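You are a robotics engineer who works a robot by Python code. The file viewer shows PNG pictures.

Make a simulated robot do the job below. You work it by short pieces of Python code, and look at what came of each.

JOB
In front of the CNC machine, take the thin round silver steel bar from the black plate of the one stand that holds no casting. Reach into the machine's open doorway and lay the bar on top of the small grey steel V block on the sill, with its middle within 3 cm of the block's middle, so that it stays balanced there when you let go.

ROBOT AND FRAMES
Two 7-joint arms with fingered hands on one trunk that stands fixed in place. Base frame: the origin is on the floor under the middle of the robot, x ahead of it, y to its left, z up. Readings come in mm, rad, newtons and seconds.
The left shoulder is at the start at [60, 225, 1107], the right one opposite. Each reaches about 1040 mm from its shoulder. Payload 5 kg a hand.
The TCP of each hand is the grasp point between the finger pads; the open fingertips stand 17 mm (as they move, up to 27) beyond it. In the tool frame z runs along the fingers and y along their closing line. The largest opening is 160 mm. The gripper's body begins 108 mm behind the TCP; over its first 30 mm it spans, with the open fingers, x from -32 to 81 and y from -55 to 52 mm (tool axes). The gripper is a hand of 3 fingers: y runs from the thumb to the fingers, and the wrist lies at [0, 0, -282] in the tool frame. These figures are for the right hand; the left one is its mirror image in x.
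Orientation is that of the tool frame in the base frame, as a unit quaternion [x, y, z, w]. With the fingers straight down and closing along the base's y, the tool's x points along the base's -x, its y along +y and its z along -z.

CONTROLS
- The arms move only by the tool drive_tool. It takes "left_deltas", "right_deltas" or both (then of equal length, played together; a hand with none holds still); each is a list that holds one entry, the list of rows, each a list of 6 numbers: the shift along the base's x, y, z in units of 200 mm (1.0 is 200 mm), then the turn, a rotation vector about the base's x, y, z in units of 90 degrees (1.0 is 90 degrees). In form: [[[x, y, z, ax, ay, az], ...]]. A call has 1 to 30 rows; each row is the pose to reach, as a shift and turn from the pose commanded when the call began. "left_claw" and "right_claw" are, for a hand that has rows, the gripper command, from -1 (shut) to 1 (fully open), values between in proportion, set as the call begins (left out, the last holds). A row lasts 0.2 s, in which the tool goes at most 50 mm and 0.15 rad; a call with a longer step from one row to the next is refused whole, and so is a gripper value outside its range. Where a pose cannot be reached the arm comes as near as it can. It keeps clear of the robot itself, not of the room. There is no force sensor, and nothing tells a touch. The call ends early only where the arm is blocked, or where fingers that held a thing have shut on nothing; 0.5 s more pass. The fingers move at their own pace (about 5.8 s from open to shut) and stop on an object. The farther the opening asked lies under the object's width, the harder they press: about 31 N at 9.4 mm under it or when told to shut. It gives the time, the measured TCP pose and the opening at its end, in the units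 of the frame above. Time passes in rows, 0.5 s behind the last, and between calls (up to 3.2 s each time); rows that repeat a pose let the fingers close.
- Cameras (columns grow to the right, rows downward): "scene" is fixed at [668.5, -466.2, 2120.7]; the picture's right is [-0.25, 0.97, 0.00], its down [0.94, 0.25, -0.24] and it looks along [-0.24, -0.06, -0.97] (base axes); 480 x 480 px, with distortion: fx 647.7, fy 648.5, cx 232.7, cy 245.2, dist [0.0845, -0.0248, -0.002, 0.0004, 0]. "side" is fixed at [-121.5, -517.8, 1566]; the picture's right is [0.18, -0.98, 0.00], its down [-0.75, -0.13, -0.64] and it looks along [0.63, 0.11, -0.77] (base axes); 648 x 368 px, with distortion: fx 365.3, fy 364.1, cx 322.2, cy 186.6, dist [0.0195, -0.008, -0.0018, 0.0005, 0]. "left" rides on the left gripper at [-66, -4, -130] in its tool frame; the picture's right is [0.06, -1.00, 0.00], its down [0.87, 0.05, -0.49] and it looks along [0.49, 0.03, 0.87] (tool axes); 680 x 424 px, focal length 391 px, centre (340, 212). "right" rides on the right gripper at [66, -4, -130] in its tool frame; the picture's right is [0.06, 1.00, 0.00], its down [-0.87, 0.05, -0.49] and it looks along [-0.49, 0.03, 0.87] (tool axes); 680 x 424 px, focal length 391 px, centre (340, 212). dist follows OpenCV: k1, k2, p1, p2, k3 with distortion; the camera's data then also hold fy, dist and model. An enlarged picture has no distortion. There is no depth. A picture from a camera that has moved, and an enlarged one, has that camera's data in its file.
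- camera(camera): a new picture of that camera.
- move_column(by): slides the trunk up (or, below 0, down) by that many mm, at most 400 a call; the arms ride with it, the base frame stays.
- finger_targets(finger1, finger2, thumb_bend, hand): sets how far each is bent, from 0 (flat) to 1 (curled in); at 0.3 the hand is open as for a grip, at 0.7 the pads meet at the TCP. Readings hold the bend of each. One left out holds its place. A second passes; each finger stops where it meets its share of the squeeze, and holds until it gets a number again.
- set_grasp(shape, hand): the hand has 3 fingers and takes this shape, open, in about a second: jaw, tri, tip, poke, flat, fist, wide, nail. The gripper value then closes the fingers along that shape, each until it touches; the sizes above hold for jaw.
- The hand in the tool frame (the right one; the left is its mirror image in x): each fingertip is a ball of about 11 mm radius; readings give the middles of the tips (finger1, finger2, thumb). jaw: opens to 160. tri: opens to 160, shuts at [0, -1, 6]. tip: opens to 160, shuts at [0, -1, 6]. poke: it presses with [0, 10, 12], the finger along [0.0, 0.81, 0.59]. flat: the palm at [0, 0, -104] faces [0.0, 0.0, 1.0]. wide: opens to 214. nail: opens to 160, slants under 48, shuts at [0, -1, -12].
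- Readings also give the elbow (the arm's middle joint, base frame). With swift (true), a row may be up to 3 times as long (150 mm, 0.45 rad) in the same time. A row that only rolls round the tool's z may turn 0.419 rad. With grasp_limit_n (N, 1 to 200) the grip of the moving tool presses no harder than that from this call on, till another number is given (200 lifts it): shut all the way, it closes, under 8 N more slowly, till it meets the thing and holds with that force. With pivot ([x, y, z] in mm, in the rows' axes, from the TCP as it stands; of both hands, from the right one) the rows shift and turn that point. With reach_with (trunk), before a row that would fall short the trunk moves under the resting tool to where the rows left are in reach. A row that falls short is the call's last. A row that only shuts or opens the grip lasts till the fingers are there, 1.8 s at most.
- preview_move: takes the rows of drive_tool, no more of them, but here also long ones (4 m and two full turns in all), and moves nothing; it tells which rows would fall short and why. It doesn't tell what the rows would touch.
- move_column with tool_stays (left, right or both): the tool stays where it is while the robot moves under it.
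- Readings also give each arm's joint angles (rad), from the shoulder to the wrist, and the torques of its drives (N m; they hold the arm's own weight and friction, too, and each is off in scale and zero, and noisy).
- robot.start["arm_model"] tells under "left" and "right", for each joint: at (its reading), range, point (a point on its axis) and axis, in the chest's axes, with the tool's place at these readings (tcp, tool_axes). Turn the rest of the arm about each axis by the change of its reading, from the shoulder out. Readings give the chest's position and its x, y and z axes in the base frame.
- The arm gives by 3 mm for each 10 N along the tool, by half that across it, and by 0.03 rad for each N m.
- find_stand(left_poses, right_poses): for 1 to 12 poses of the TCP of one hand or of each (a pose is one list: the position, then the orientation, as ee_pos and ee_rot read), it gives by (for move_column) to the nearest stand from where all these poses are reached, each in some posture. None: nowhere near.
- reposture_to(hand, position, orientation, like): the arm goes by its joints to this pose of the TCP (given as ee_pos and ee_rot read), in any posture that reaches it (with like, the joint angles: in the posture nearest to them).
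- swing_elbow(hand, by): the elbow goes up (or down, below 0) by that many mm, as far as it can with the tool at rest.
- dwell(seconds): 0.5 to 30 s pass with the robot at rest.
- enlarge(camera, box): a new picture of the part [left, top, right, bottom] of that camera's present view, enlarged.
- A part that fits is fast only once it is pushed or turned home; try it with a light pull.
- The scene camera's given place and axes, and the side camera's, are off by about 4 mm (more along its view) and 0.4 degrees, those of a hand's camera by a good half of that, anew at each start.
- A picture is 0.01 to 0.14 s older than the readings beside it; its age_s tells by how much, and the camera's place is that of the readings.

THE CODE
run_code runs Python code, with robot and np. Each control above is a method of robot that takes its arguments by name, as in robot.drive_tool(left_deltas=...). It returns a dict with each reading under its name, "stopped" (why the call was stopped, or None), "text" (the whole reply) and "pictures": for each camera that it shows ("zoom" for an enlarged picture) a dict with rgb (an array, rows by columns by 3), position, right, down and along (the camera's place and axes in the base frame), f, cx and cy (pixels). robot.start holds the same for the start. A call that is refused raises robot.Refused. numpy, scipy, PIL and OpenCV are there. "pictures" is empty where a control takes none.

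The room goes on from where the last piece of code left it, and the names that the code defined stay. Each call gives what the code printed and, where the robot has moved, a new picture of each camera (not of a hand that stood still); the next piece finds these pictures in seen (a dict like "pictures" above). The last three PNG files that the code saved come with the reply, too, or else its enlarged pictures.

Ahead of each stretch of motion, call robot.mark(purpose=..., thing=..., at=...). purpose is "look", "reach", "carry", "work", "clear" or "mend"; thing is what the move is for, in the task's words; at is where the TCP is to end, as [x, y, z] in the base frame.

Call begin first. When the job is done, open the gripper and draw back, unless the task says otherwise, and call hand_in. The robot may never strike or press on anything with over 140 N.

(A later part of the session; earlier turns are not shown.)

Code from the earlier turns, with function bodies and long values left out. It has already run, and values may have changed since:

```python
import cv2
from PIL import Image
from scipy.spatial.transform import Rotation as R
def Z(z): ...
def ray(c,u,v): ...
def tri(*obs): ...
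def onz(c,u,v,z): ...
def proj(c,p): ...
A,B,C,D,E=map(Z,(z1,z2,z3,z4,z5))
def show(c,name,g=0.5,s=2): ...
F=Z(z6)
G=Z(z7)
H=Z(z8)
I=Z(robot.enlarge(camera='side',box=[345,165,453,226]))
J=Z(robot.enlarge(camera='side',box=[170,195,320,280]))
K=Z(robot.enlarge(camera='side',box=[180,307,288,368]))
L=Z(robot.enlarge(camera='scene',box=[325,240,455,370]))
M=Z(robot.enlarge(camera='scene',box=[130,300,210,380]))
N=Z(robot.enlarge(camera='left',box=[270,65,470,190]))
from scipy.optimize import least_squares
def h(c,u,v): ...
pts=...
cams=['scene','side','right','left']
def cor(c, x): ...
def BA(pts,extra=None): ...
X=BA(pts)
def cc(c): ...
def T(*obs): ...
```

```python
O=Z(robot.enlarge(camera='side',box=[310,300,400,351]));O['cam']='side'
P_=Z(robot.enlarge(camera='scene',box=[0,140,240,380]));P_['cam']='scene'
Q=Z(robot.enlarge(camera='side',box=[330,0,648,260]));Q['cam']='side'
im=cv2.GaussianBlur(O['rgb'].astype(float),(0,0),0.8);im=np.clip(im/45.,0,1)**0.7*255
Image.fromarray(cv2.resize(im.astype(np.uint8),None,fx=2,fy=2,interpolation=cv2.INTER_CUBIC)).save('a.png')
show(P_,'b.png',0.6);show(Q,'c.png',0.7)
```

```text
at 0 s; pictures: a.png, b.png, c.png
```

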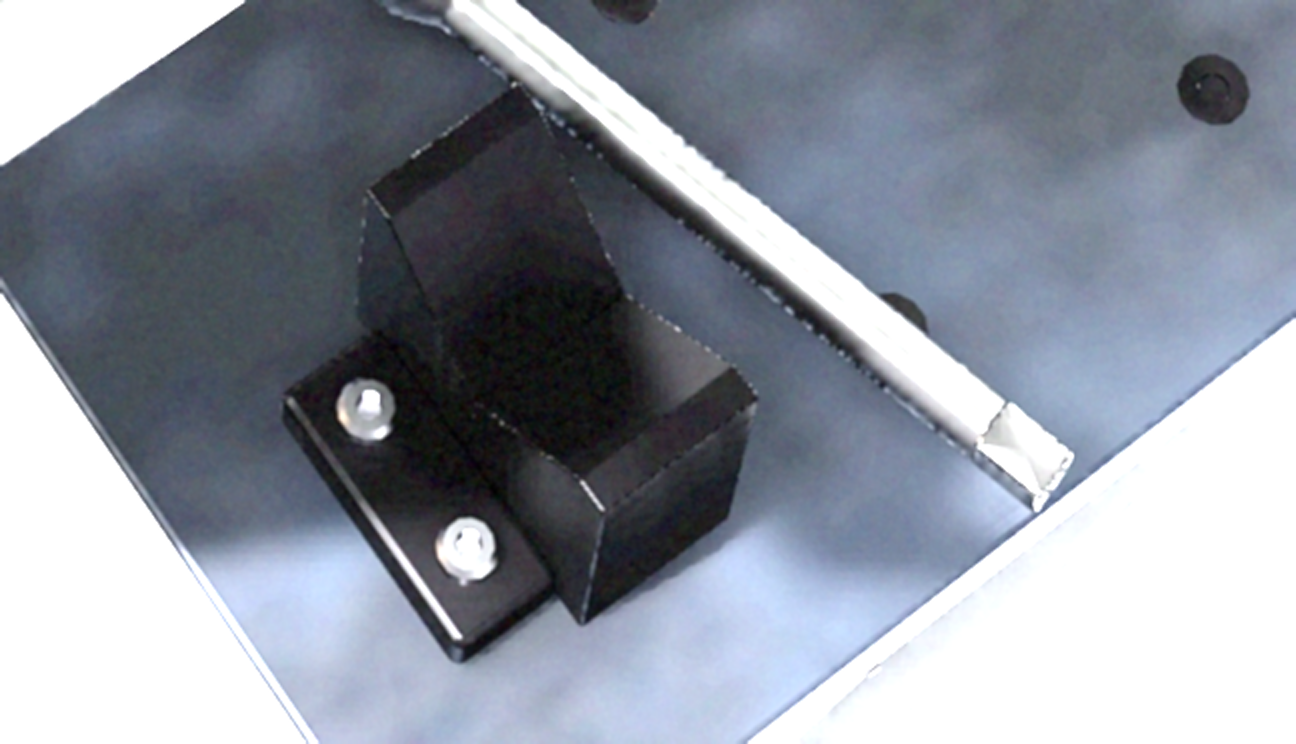

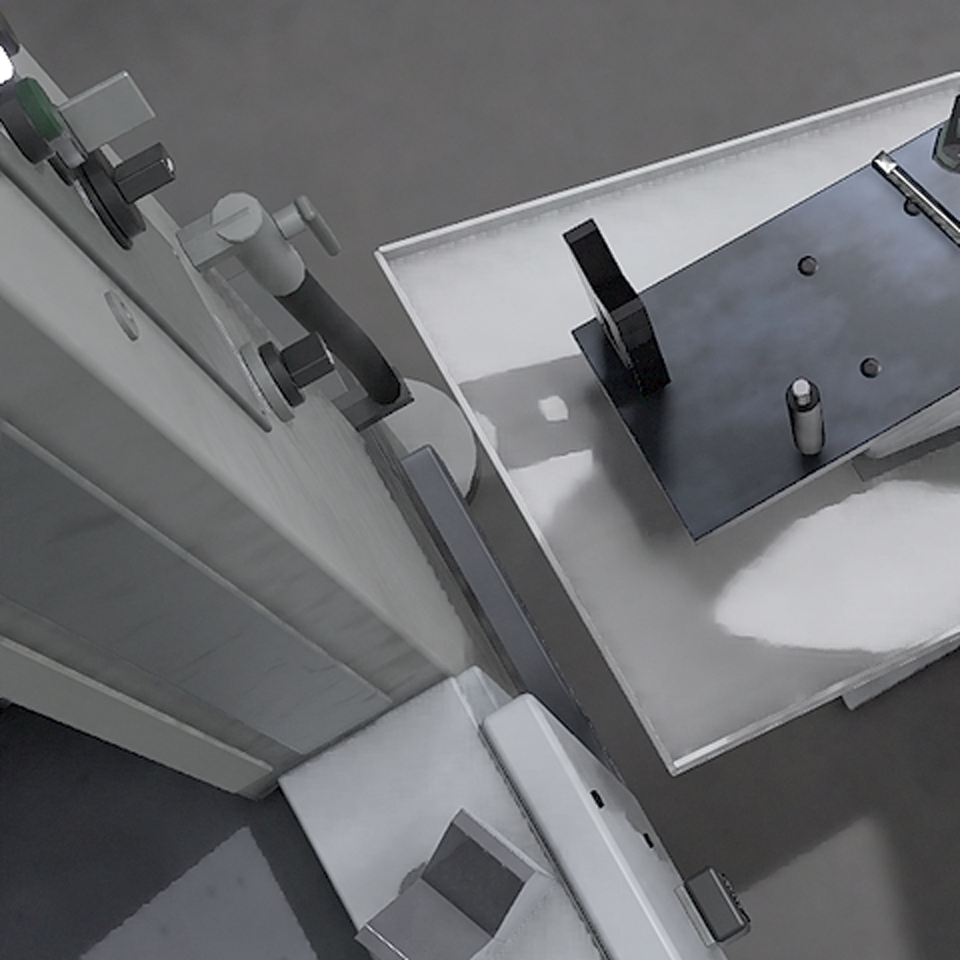

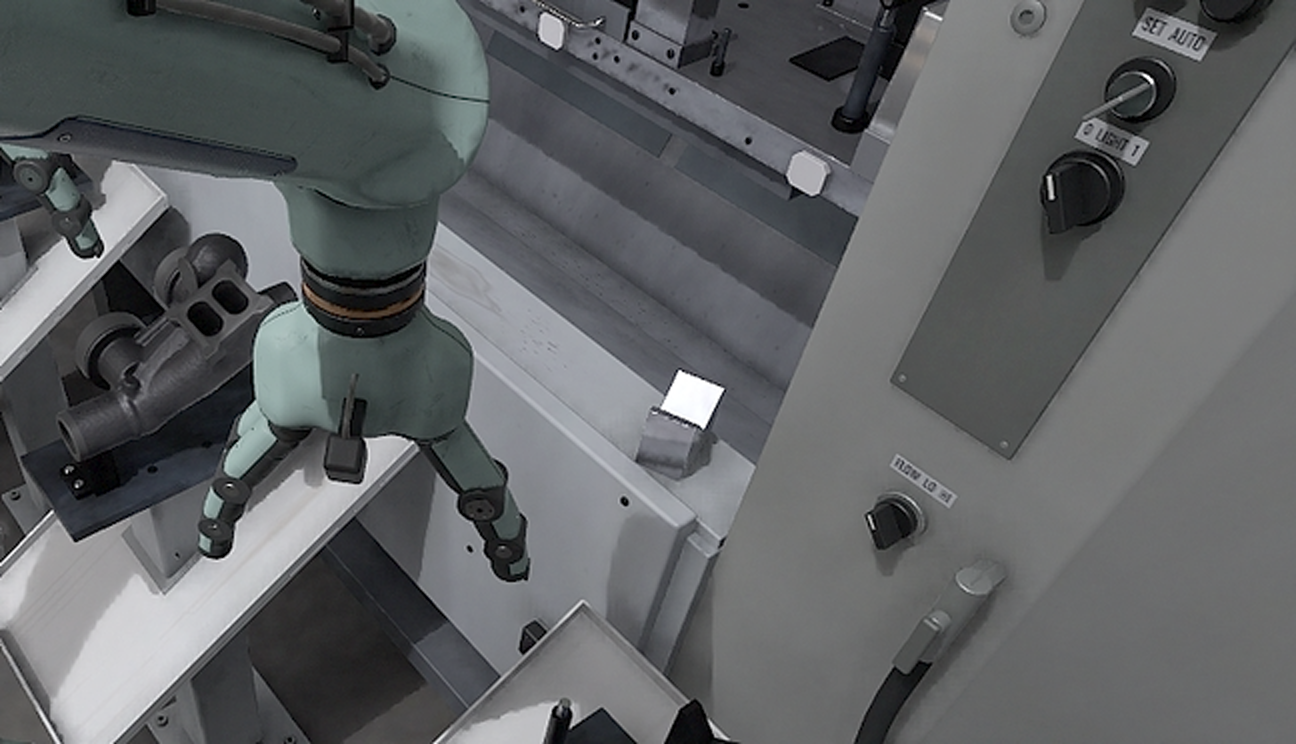

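```python
e0=np.array([256.8,-484.8,714.8]);e1=np.array([181.4,-613.5,713.4])
a=e1-e0;a[2]=0;a/=np.linalg.norm(a);n=np.array([a[1],-a[0],0]);print(a.tolist(),n.tolist())
def an(p): return np.array([(p-e0)@a,(p-e0)@n,p[2]])
def OZ(c,u,v,z): return onz(cc(c),u/2,v/2,z)
for uv,z in [((518,84),758.5),((370,189),758.5),((757,398),758.5),((605,512),758.5),((584,624),705),((728,519),705)]:
    p=OZ(O,*uv,z);print(p,an(p))
print('sq',an(T(h(A,206,218),h(O,1037,497))[0]),an(T(h(A,181,243),h(O,1073,455))[0]))
print('frame',OZ(P_,280,777,835),OZ(P_,453,677,835))
print('blockbottom',T((C,404,192),(D,220,284)))
print('light knob',T(h(P_,168,168),h(Q,1050,198)),'flow',T(h(P_,326,355),h(Q,877,530)),'panel screw',T(h(P_,122,313),h(Q,1027,15)))
print('pin',T(h(P_,801,386),h(Q,562,704)),'tall',T(h(P_,627,308),h(Q,693,703)))
print('gun',T(h(P_,237,215),h(Q,975,575)))
print('thumb joints',T(h(A,410,234),h(I,306,346)),T(h(A,510,198),h(I,206,170)))
def fk(q,side='right',chest=np.array([-1.1,-0.5,1106.7])):
    m=robot.start['arm_model'][side];Rr=np.eye(3);t=np.zeros(3);ps=[]
    for i in range(7):
        p=np.array(m['point'][i]);ps.append(Rr@p+t+chest)
        Ri=R.from_rotvec(np.array(m['axis'][i])*(q[i]-m['at'][i])).as_matrix()
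        t=t+Rr@(p-Ri@p);Rr=Rr@Ri
    return Rr@np.array(m['tcp'])+t+chest,Rr@np.array(m['tool_axes']).T,ps
p0=np.array(robot.start['right_ee_pos']);R0=R.from_quat(robot.start['right_ee_rot'])
def row(p,yaw): return list((np.array(p)-p0)/200)+[0,0,yaw/90]
g=e0+a*122
r=robot.preview_move(right_deltas=[[row([g[0],g[1],800],-120),row([g[0],g[1],705],-120),row([g[0],g[1],850],-120),row([400,-560,960],-200),row([674,-641,960],-294),row([674,-641,880],-294)]])
print(r['text'])
```

```text
[-0.5054958120018268, -0.8628290584169113, 0.0] [-0.8628290584169113, 0.5054958120018268, 0.0]
[ 211.4 -521.5  758.5] [ 54.6  20.6 758.5]
[ 190.7 -501.   758.5] [ 47.4  48.8 758.5]
[ 169.3 -563.7  758.5] [112.3  35.6 758.5]
[ 148.5 -543.   758.5] [105.   64.  758.5]
[ 148.9 -543.3  705. ] [105.   63.5 705. ]
[ 168.9 -563.9  705. ] [112.7  35.8 705. ]
sq [149.    4.6 715. ] [149.3  -4.3 714.9]
frame [ 609.5 -805.7  835. ] [ 541.  -737.2  835. ]
blockbottom (array([ 624.1, -660.2,  834.9]), array([0., 0.]))
light knob (array([ 434.5, -797.9, 1255.4]), array([0.3, 0.3])) flow (array([ 429.4, -804.2,  987.5]), array([1.3, 1.3])) panel screw (array([ 502.8, -771.3, 1320.4]), array([0.1, 0.1]))
pin (array([ 349.3, -608.2,  817.4]), array([1.3, 1.3])) tall (array([ 341.6, -701.6,  859.6]), array([0.9, 0.9]))
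gun (array([ 380.9, -855.9, 1007.2]), array([0.4, 0.4]))
thumb joints (array([ 294.3, -537.6, 1066.3]), array([0.6, 0.6])) (array([ 295.6, -519.8, 1100.2]), array([0.7, 0.7]))
every row is in reach
right fingertips at the last pose, as now bent (base frame): [[585.0, -619.0, 873.0], [597.0, -592.0, 873.0], [758.0, -679.0, 875.0]]
at 0 s; pictures: scene, side
```

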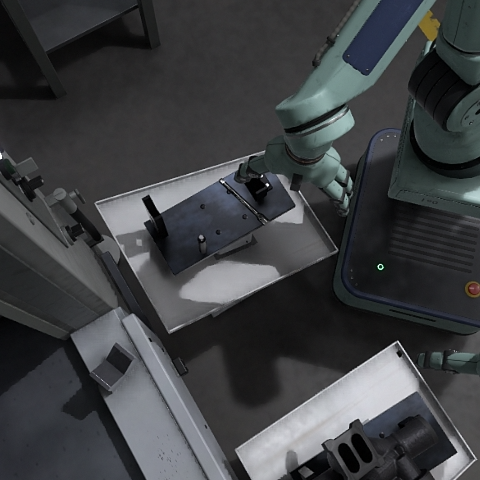

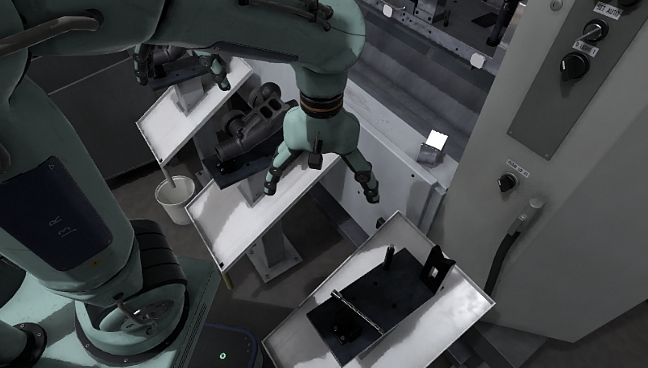

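```python
from scipy.interpolate import PchipInterpolator, CubicSpline
Rdown=R.from_quat([0,1,0,0])
def Ryaw(d): return R.from_euler('z',d,degrees=True)*Rdown
cmd={'p':p0.copy(),'R':R0}
def ease(N,k=0.25):
    t=np.linspace(0,1,2001);v=np.minimum(1,np.minimum(t,1-t)/k);v=0.5-0.5*np.cos(np.pi*v)
    s=np.cumsum(v);s/=s[-1];return np.interp(np.arange(1,N+1)/N,t,s)
def rows_of(poses):
    return [[float(x) for x in list((p-cmd['p'])/200)+list((Rr*cmd['R'].inv()).as_rotvec()/(np.pi/2))] for p,Rr in poses]
def brief(r):
    for k in ('stopped','time_s','right_ee_pos','right_ee_rot','right_opening','right_bend','right_fingertips','right_joint angles','right_joint torques','right_elbow','chest position'):
        v=r.get(k);print(k,v.tolist() if hasattr(v,'tolist') else v)
def play(poses,**kw):
    global last
    last=robot.drive_tool(right_deltas=[rows_of(poses)],**kw)
    cmd['p'],cmd['R']=np.array(poses[-1][0],float),poses[-1][1]
    brief(last);return last
def line(p,Rr,N,k=0.25):
    p=np.array(p,float);rv=(Rr*cmd['R'].inv()).as_rotvec()
    return [(cmd['p']+s*(p-cmd['p']),R.from_rotvec(s*rv)*cmd['R']) for s in ease(N,k)]
yawg=np.degrees(np.arctan2(-n[1],-n[0]))-90;print(yawg)
g=e0+a*124
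pre=np.array([g[0],g[1],795.])
robot.mark(purpose='reach',thing='thin round silver steel bar',at=[float(g[0]),float(g[1]),705.])
r=robot.set_grasp(shape='nail',hand='right');brief(r)
S=ease(24)
poses=[]
for s in S:
    sh=1-(1-s)**1.5
    p=p0+(pre-p0)*np.array([sh,sh,s]);poses.append((p,Ryaw(yawg*s)))
r1=play(poses,right_claw=-0.75)
```

```text
-120.36427100016034
stopped None
time_s 0.9
right_ee_pos [288.2, -446.4, 1067.3]
right_ee_rot [0.0, 1.0, 0.0, 0.0]
right_opening 159.8
right_bend [0.3, 0.3, 0.3]
right_fingertips [[15.5, 89.8, 6.9], [-14.8, 90.3, 6.6], [0.0, -92.0, 5.3]]
right_joint angles [0.77, -0.311, 0.201, 2.246, -0.602, 1.204, -2.353]
right_joint torques [-1.88, -9.18, 2.35, -8.97, 0.01, 0.04, -0.03]
right_elbow [4.3, -296.1, 1495.8]
chest position [-1.1, -0.5, 1106.7]
stopped None
time_s 6.2
right_ee_pos [192.3, -593.7, 793.3]
right_ee_rot [0.867, 0.499, 0.001, -0.001]
right_opening 20.0
right_bend [0.71, 0.71, 0.56]
right_fingertips [[15.6, 21.0, -11.6], [-15.1, 19.6, -12.5], [0.2, -22.4, -13.2]]
right_joint angles [1.086, 0.304, -0.148, 2.265, -0.363, 0.298, -0.504]
right_joint torques [-2.62, -19.69, 0.64, -3.64, -0.08, 0.05, -0.06]
right_elbow [128.4, -484.7, 1409.1]
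chest position [-1.1, -0.7, 1106.9]
at 6 s; pictures: scene, right, side
```

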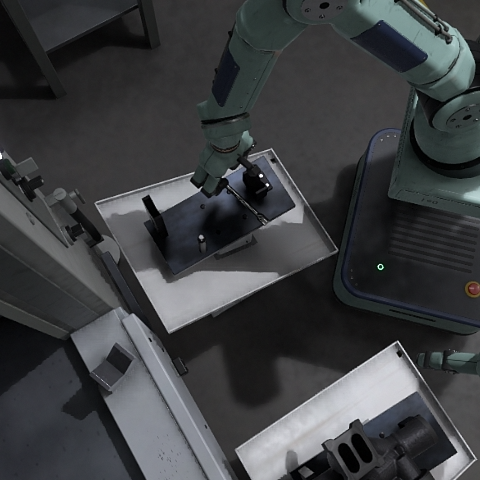

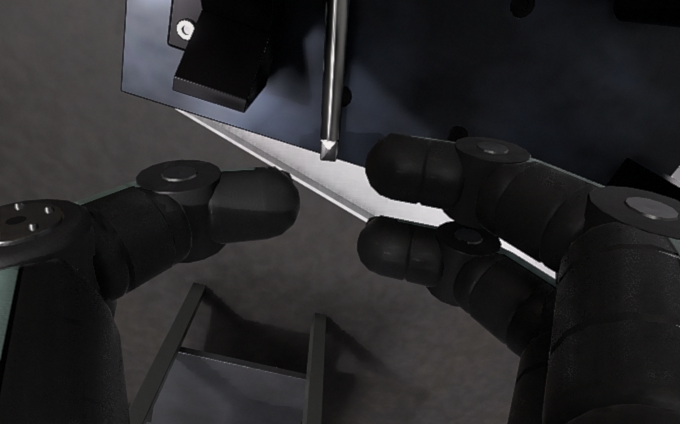

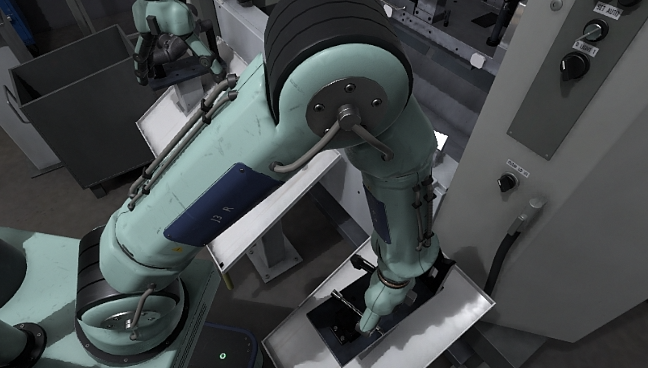

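```python
def zoom(cam,box):
    c=Z(robot.enlarge(camera=cam,box=box));c['cam']=cam;return c
R1=dict(seen['right']);R1['cam']='right'
U=zoom('right',[160,0,560,250]);V=zoom('right',[0,120,340,332]);W=zoom('scene',[180,135,260,215])
show(U,'a.png',0.45);show(V,'b.png',0.45);show(W,'c.png',0.5)
print({k:v for k,v in R1.items() if k!='rgb'})
```

```text
{'position': array([ 222.3, -535.7,  925.7]), 'right': array([ 0.9, -0.4, -0. ]), 'down': array([-0.4, -0.8,  0.5]), 'along': array([-0.2, -0.4, -0.9]), 'f': 390.7, 'cx': 340.0, 'cy': 212.0, 'age_s': 0.103, 'cam': 'right'}
at 6 s; pictures: a.png, b.png, c.png
```

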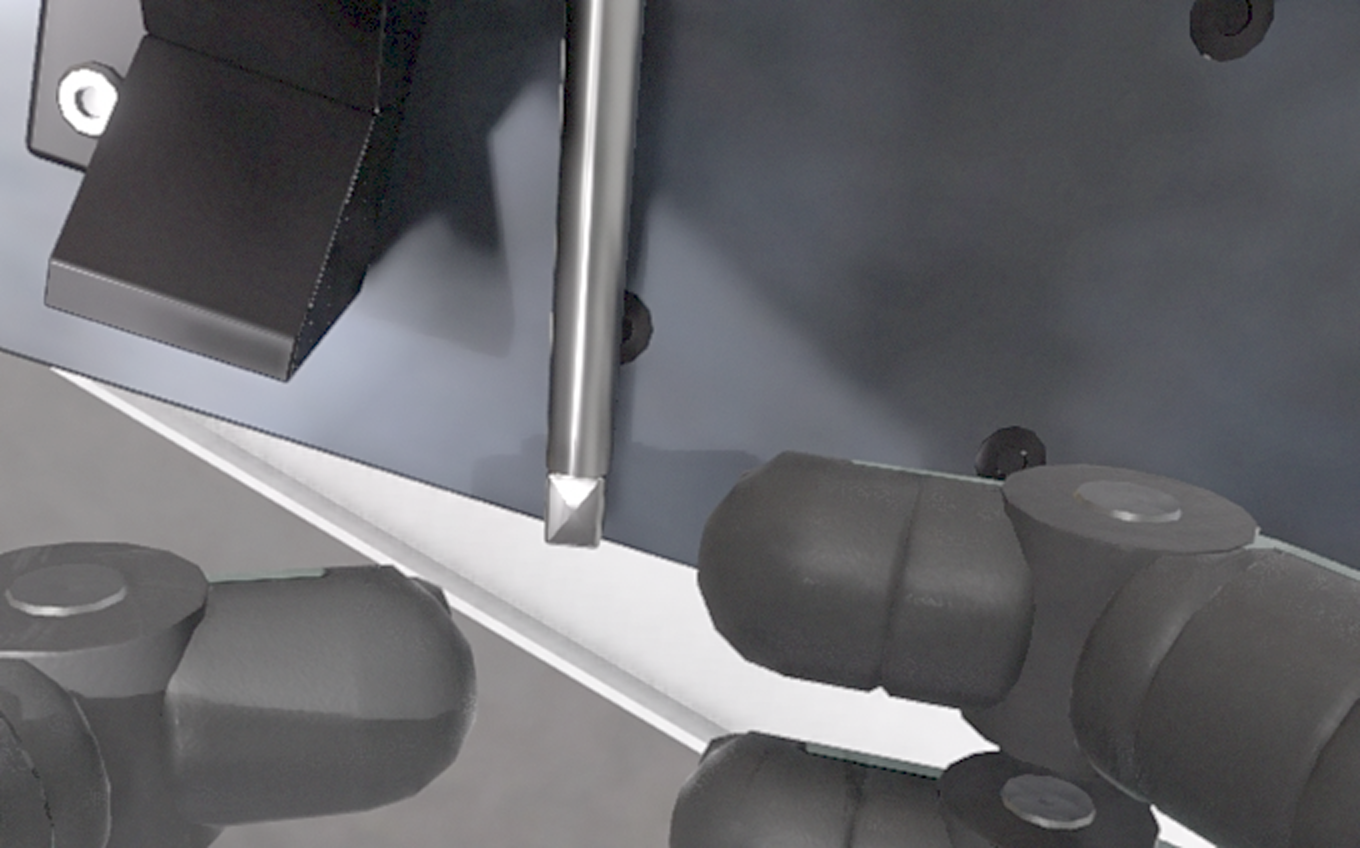

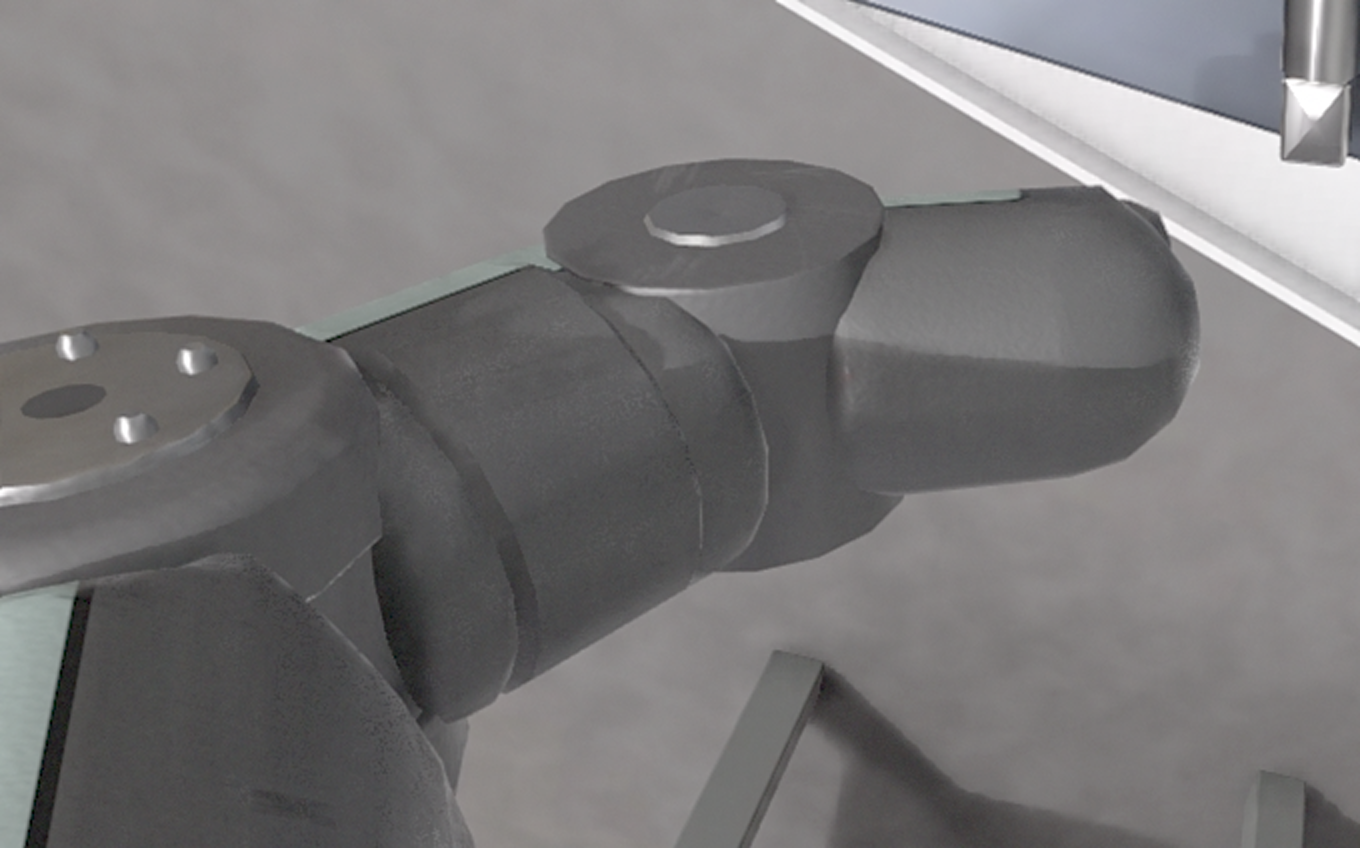

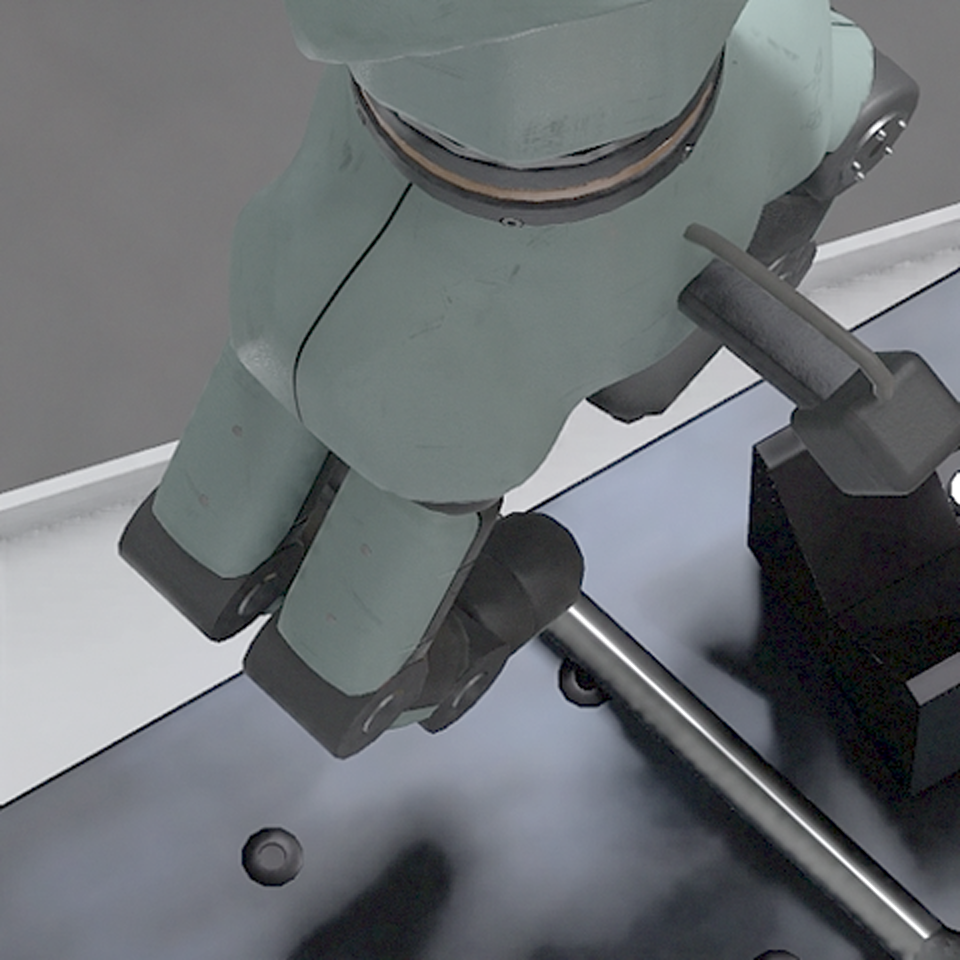

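```python
pts['h2']=pts['h2'][:3]+[h(U,1231,17)]
pts['h3']=pts['h3'][:3]+[h(U,1010,457)]
pts['k1']=[h(O,757,398),h(U,287,380)]
pts['k2']=[h(O,605,512),h(U,46,304)]
pts['k3']=[h(O,735,367),h(U,295,336),h(W,770,470)]
pts['q1']=[h(A,206,218),h(O,1037,497),h(U,545,544)]
pts['q2']=[h(A,181,243),h(O,1073,455),h(U,600,547)]
X=BA(pts)
def tool(r):
    return np.array(r['right_ee_pos']),R.from_quat(r['right_ee_rot'])
tp,tR=tool(r1)
def intool(p): return tR.inv().apply(p-tp)
for k in ('k1','k2','q1','q2','h2','h3'): print(k,intool(T(*pts[k])[0]))
def ontx(c,u,v,x):
    o,d=ray(cc(c),u,v);o=intool(o);d=tR.inv().apply(d);return o+d*(x-o[0])/d[0]
print('cam',intool(cc(U)['position']),intool(U['position']))
print('mid joint',intool(T(h(V,63,400),h(W,880,147))[0]),T(h(V,63,400),h(W,880,147))[1])
print('f1 dist joint',intool(T(h(U,1127,498),h(W,470,695))[0]),T(h(U,1127,498),h(W,470,695))[1])
for x in (13,15,17): print(x,ontx(V,715/2,212/2,x),ontx(V,63/2,400/2,x))
im=(255*(R1['rgb']/255.)**0.45).astype(np.uint8);im=cv2.resize(im,None,fx=2,fy=2,interpolation=cv2.INTER_CUBIC)
for t in r1['right_fingertips']:
    p=tp+tR.apply(t)
    for c,col in ((cc(R1),(255,0,0)),(R1,(0,255,0))):
        uv=proj(c,p)*2;cv2.circle(im,tuple(int(x) for x in uv),int(2*11*c['f']/((p-c['position'])@c['along'])),col,1)
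Image.fromarray(im).save('a.png')
print('plate edge z',[ (z,OZ(U,50,366,z),OZ(U,690,566,z),OZ(A,0,348,z),OZ(A,170,252,z)) for z in (703,705)])
```

```text
scene [0.06, 0.38, 0.45] [ 2.   1.5 -1.6]
side [0.19, 0.28, -0.04] [ 0.8  1.1 -1.1]
right [-0.11, -0.03, 0.08] [2.7 1.1 2.8]
left [-0.34, -0.16, -0.11] [-0.7  2.   1.7]
h1 [ 251.6 -534.   707.5] [0.1 0.  0.1] [0.5 0.5 2.5]
h2 [ 301.  -583.5  707.5] [0.1 0.3 0.2 0.3] [0.5 0.6 2.4]
h3 [ 251.6 -632.7  707.6] [0.1 0.1 0.2 0.4] [0.5 0.7 2.5]
pc [ 195.5 -428.5  705.4] [0. 0.] [0.6 0.6 2.6]
b1 [ 604.7 -698.5  902.4] [0.1 0.1] [1.2 1.  2.4]
b2 [ 623.  -657.2  901.7] [0.1 0.3 0.2] [1.3 0.9 2.3]
b3 [ 666.3 -725.9  902.3] [0.1 0.1] [1.4 1.1 2.4]
b4 [ 684.7 -685.2  901.4] [0.1 0.1] [1.4 1.1 2.5]
b6 [ 611.4 -701.3  901.9] [0. 0.] [1.2 1.  2.4]
b7 [ 629.8 -660.3  901.9] [0.3 0.3 0.1] [1.3 0.9 2.3]
s1 [ 579.2 -649.9  823.1] [0.2 0.1 0.2] [1.1 0.9 2.4]
s2 [ 722.9 -507.8  548.7] [0. 0.] [6.6 1.1 8.4]
t1 [ 544.7 -631.1  706.3] [0.2 0.2 0. ] [1.1 0.9 2.7]
t2 [397.5 -84.3 422. ] [0.4 0.2 0.1 0.3] [1.1 1.3 3.6]
d1 [435.9 -68.8 411.9] [0.3 0.6 0.7 0.1] [1.2 1.4 3.7]
d2 [425.4 -79.3 411.4] [0.1 0.2 0.2 0.2] [1.2 1.3 3.7]
led [ 171.8 -135.4  265.2] [0.1 0.1 0.1] [1.1 1.3 4.3]
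w1 [ 239.7 -192.8  264.2] [0.1 0.1 0.1] [1.1 1.2 4.3]
w2 [ 223.5 -209.   263.9] [0.  0.1 0.1] [1.1 1.2 4.3]
w3 [ 202.7 -214.5  264.3] [0.1 0.2 0.1] [1.1 1.1 4.3]
t3 [ 198.  -282.9  420.7] [0.1 0.3 0.3] [0.9 0.9 3.4]
k1 [ 168.1 -560.2  760.6] [0.1 0.1] [0.6 0.6 2.3]
k2 [ 147.4 -539.6  760.8] [0.1 0.1] [0.6 0.5 2.2]
k3 [ 172.1 -556.2  760.9] [0.3 0.2 0. ] [0.5 0.5 2.3]
q1 [ 176.5 -607.8  716.4] [0.2 0.2 0.3] [0.5 0.6 2.4]
q2 [ 184.2 -612.5  716.1] [0.5 0.3 0.3] [0.5 0.7 2.4]
17.716607119462072
k1 [ 16.8 -37.7  32.8]
k2 [ 24.2 -66.   32.6]
q1 [-20.3  -6.5  76.8]
q2 [-20.6   2.5  77.1]
h2 [63.2 88.9 85.9]
h3 [-4.2 70.9 85.7]
cam [  63.4   -0.4 -130.3] [  65.6   -3.3 -132.2]
mid joint [ 16.4 -67.4 -58. ] [0.1 0.1]
f1 dist joint [ 26.7  46.3 -21.6] [0.1 0.1]
13 [ 13.  -45.7 -22.6] [ 13.  -72.1 -52.9]
15 [ 15.  -43.9 -26.8] [ 15.  -69.2 -56. ]
17 [ 17.  -42.1 -31.1] [ 17.  -66.4 -59.1]
plate edge z [(703, array([ 114.6, -547.9,  703. ]), array([ 194.6, -628. ,  703. ]), array([ 216.2, -648.9,  703. ]), array([ 182.6, -615.4,  703. ])), (705, array([ 115.6, -547.8,  705. ]), array([ 194.8, -627.2,  705. ]), array([ 216.9, -648.6,  705. ]), array([ 183.3, -615.2,  705. ]))]
at 6 s; pictures: a.png
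```

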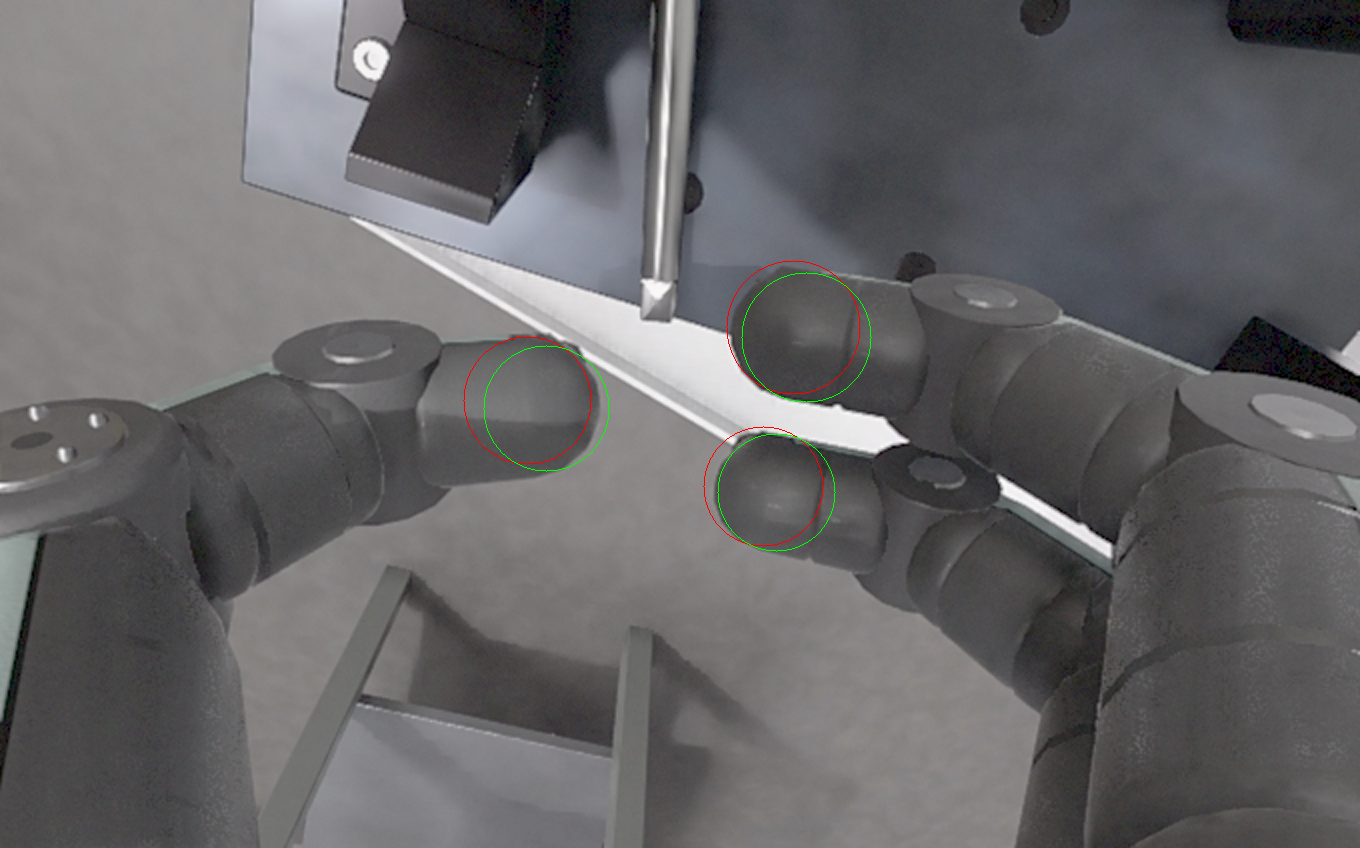

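```python
V2=zoom('right',[250,120,450,280]);S2=zoom('side',[325,290,433,351]);S3=zoom('side',[230,160,338,221])
show(V2,'a.png',0.4);show(S2,'b.png',0.45)
L2=zoom('left',[10,110,190,240]);show(L2,'c.png',0.4)
for x in (4,6,8,10): print(x,ontx(V,1160/2,213/2,x),ontx(V,1170/2,245/2,x))
```

```text
4 [  4.  -15.2   1.8] [  4.  -13.5  -4.9]
6 [  6.  -14.7  -2.6] [  6.  -13.1  -9.1]
8 [  8.  -14.2  -7. ] [  8.  -12.7 -13.3]
10 [ 10.  -13.7 -11.5] [ 10.  -12.2 -17.5]
at 6 s; pictures: a.png, b.png, c.png
```

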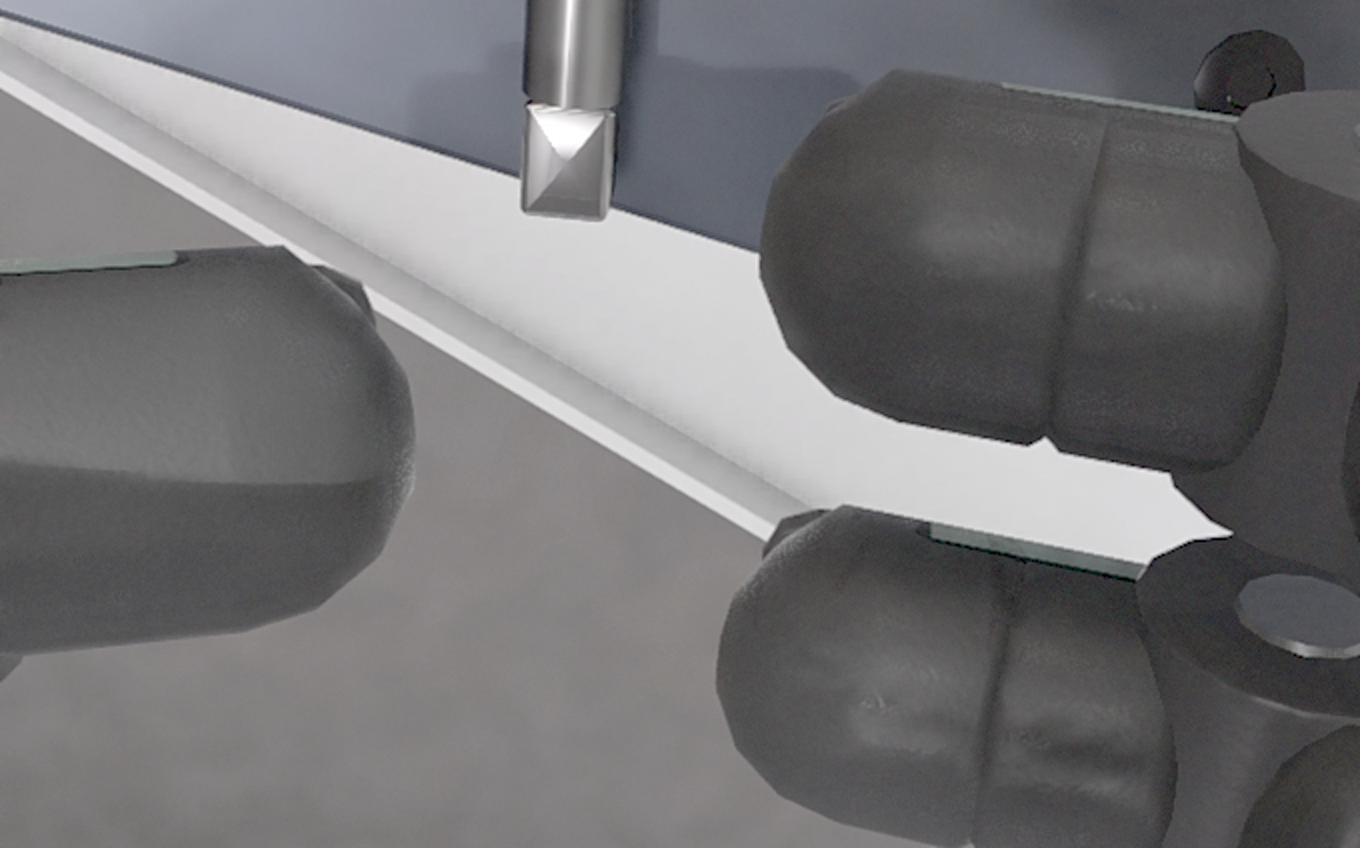

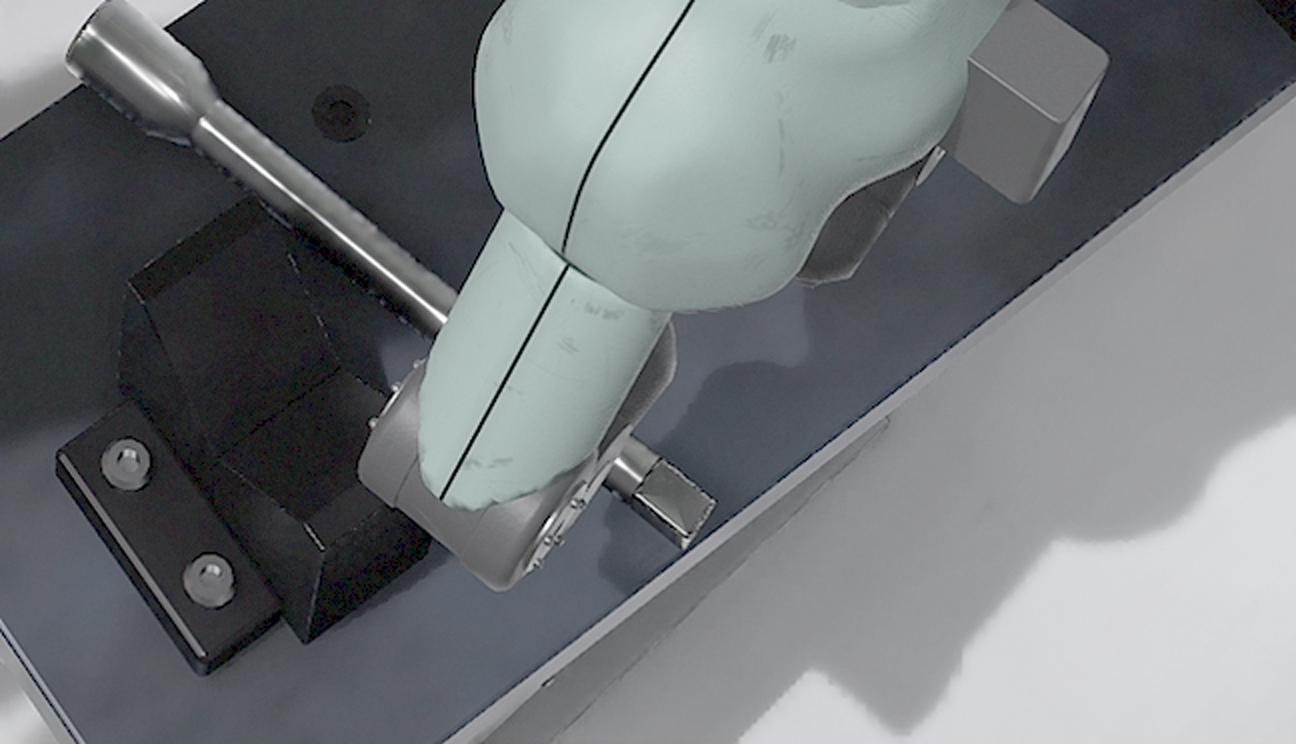

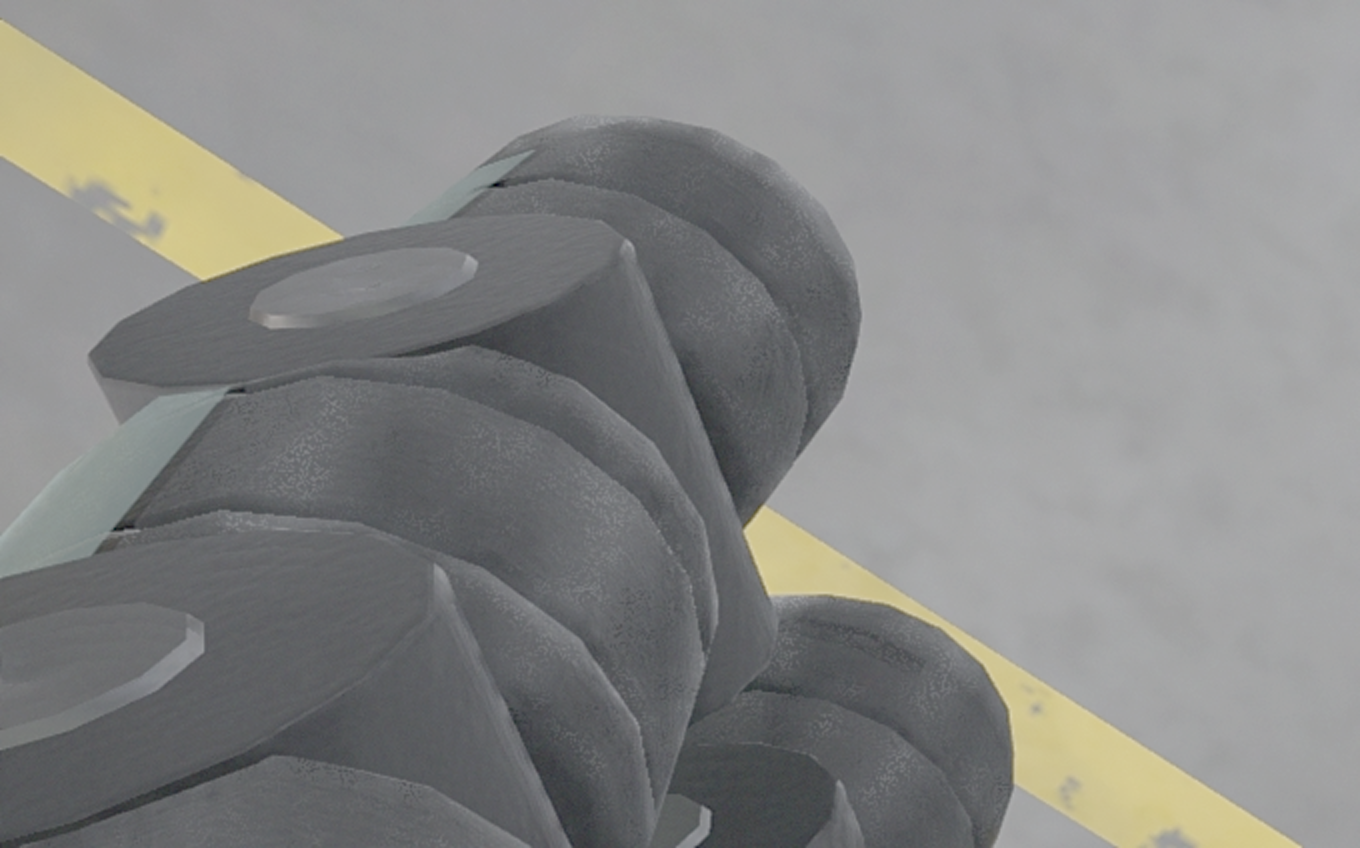

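```python
e0=T(h(A,641,651),h(B,481,203),h(F,1195,155))[0]
e1=(T(*pts['q1'])[0]+T(*pts['q2'])[0])/2
a=e1-e0;print(e0,e1,np.linalg.norm(a));a[2]=0;a/=np.linalg.norm(a);n=np.array([a[1],-a[0],0]);print(a.tolist())
for uv in [(1221,96),(1163,212),(1098,12),(1040,126),(1003,66),(1030,8)]:
    print(uv,an(OZ(F,*uv,e0[2])))
for uv in [(666,626),(616,677),(603,563),(552,617),(562,549),(535,581)]:
    print(uv,an(OZ(A,*uv,e0[2])))
for uv in [(66,68),(200,62),(150,131),(222,98),(192,140),(457,291),(433,337)]:
    print(uv,an(OZ(S2,*uv,e0[2])))
print('edge',[an(OZ(F,*uv,706.5)) for uv in [(1300,8),(1118,194),(825,495)]])
print(intool(e0+19*a),cmd['p'])
```

```text
[ 255.8 -481.8  716. ] [ 180.4 -610.2  716.3] 148.94158704301313
[-0.5064979089873743, -0.8622411891062833, 0.0]
(1221, 96) [  1.1   8.8 716. ]
(1163, 212) [  0.1  -8.9 716. ]
(1098, 12) [ 21.4   8.1 716. ]
(1040, 126) [ 20.9  -9.2 716. ]
(1003, 66) [ 29.2  -5.5 716. ]
(1030, 8) [ 29.7   3.1 716. ]
(666, 626) [  0.1   8.3 716. ]
(616, 677) [ -0.1  -8.9 716. ]
(603, 563) [ 21.4   9.1 716. ]
(552, 617) [ 20.8  -8.9 716. ]
(562, 549) [ 30.7   4.8 716. ]
(535, 581) [ 29.8  -5.4 716. ]
(66, 68) [  0.7   9.1 716. ]
(200, 62) [ 20.5  -9.5 716. ]
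(150, 131) [ 21.9   8.4 716. ]
(222, 98) [ 28.6  -6.4 716. ]
(192, 140) [ 29.5   4.4 716. ]
(457, 291) [ 88.   -5.4 716. ]
(433, 337) [ 89.8   4.9 716. ]
edge [array([ -2.1,  24.3, 706.5]), array([  7.2, -11.6, 706.5]), array([ 23.3, -74.2, 706.5])]
[109.5  -1.4  77.6] [ 194.1 -591.8  795. ]
at 6 s; pictures: none, as the robot has not moved
```

```python
gp=cmd['p']-a*110.5+n*1.6
robot.mark(purpose='reach',thing='thin round silver steel bar',at=[float(gp[0]),float(gp[1]),707.])
st=cmd['p'].copy();en=np.array([gp[0],gp[1],738.])
def bez(Ps,N,k=0.25):
    t=np.linspace(0,1,1001)[:,None];Q=[np.array(p,float)[None] for p in Ps]
    while len(Q)>1: Q=[(1-t)*Q[i]+t*Q[i+1] for i in range(len(Q)-1)]
    c=Q[0];s=np.r_[0,np.cumsum(np.linalg.norm(np.diff(c,axis=0),axis=1))];s/=s[-1]
    return [np.array([np.interp(u,s,c[:,i]) for i in range(3)]) for u in ease(N,k)]
path=bez([st,[gp[0],gp[1],792],[gp[0],gp[1],785],en],11,0.35)
print([an(p) for p in path])
r2=play([(p,cmd['R']) for p in path],right_claw=-0.65)
U2=zoom('right',[160,60,560,310]);S4=zoom('side',[300,265,408,326]);W2=zoom('scene',[220,170,300,250])
show(U2,'a.png',0.5);show(S4,'b.png',0.5);show(W2,'c.png',0.5)
```

```text
[array([125. ,  -2.5, 795. ]), array([118.1,  -2.4, 794.8]), array([103.2,  -2.2, 794.2]), array([ 83.2,  -1.9, 793.2]), array([ 62.6,  -1.6, 791.5]), array([ 42.3,  -1.3, 788. ]), array([ 24. ,  -1.1, 778.9]), array([ 16.4,  -0.9, 760.8]), array([ 15.7,  -0.9, 746. ]), array([ 15.6,  -0.9, 739.1]), array([ 15.6,  -0.9, 738. ])]
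stopped None
time_s 8.7
right_ee_pos [247.1, -495.9, 736.8]
right_ee_rot [0.868, 0.496, 0.001, -0.001]
right_opening 26.2
right_bend [0.68, 0.68, 0.53]
right_fingertips [[14.6, 25.0, -12.0], [-15.4, 24.5, -11.8], [0.0, -25.9, -13.5]]
right_joint angles [0.607, 0.503, -0.44, 2.421, -0.37, -0.04, -0.044]
right_joint torques [-4.22, -18.22, -0.46, -1.56, 0.08, -0.04, 0.03]
right_elbow [233.7, -473.5, 1373.5]
chest position [-1.1, -0.6, 1106.9]
at 9 s; pictures: scene, right, side, a.png, b.png, c.png
```

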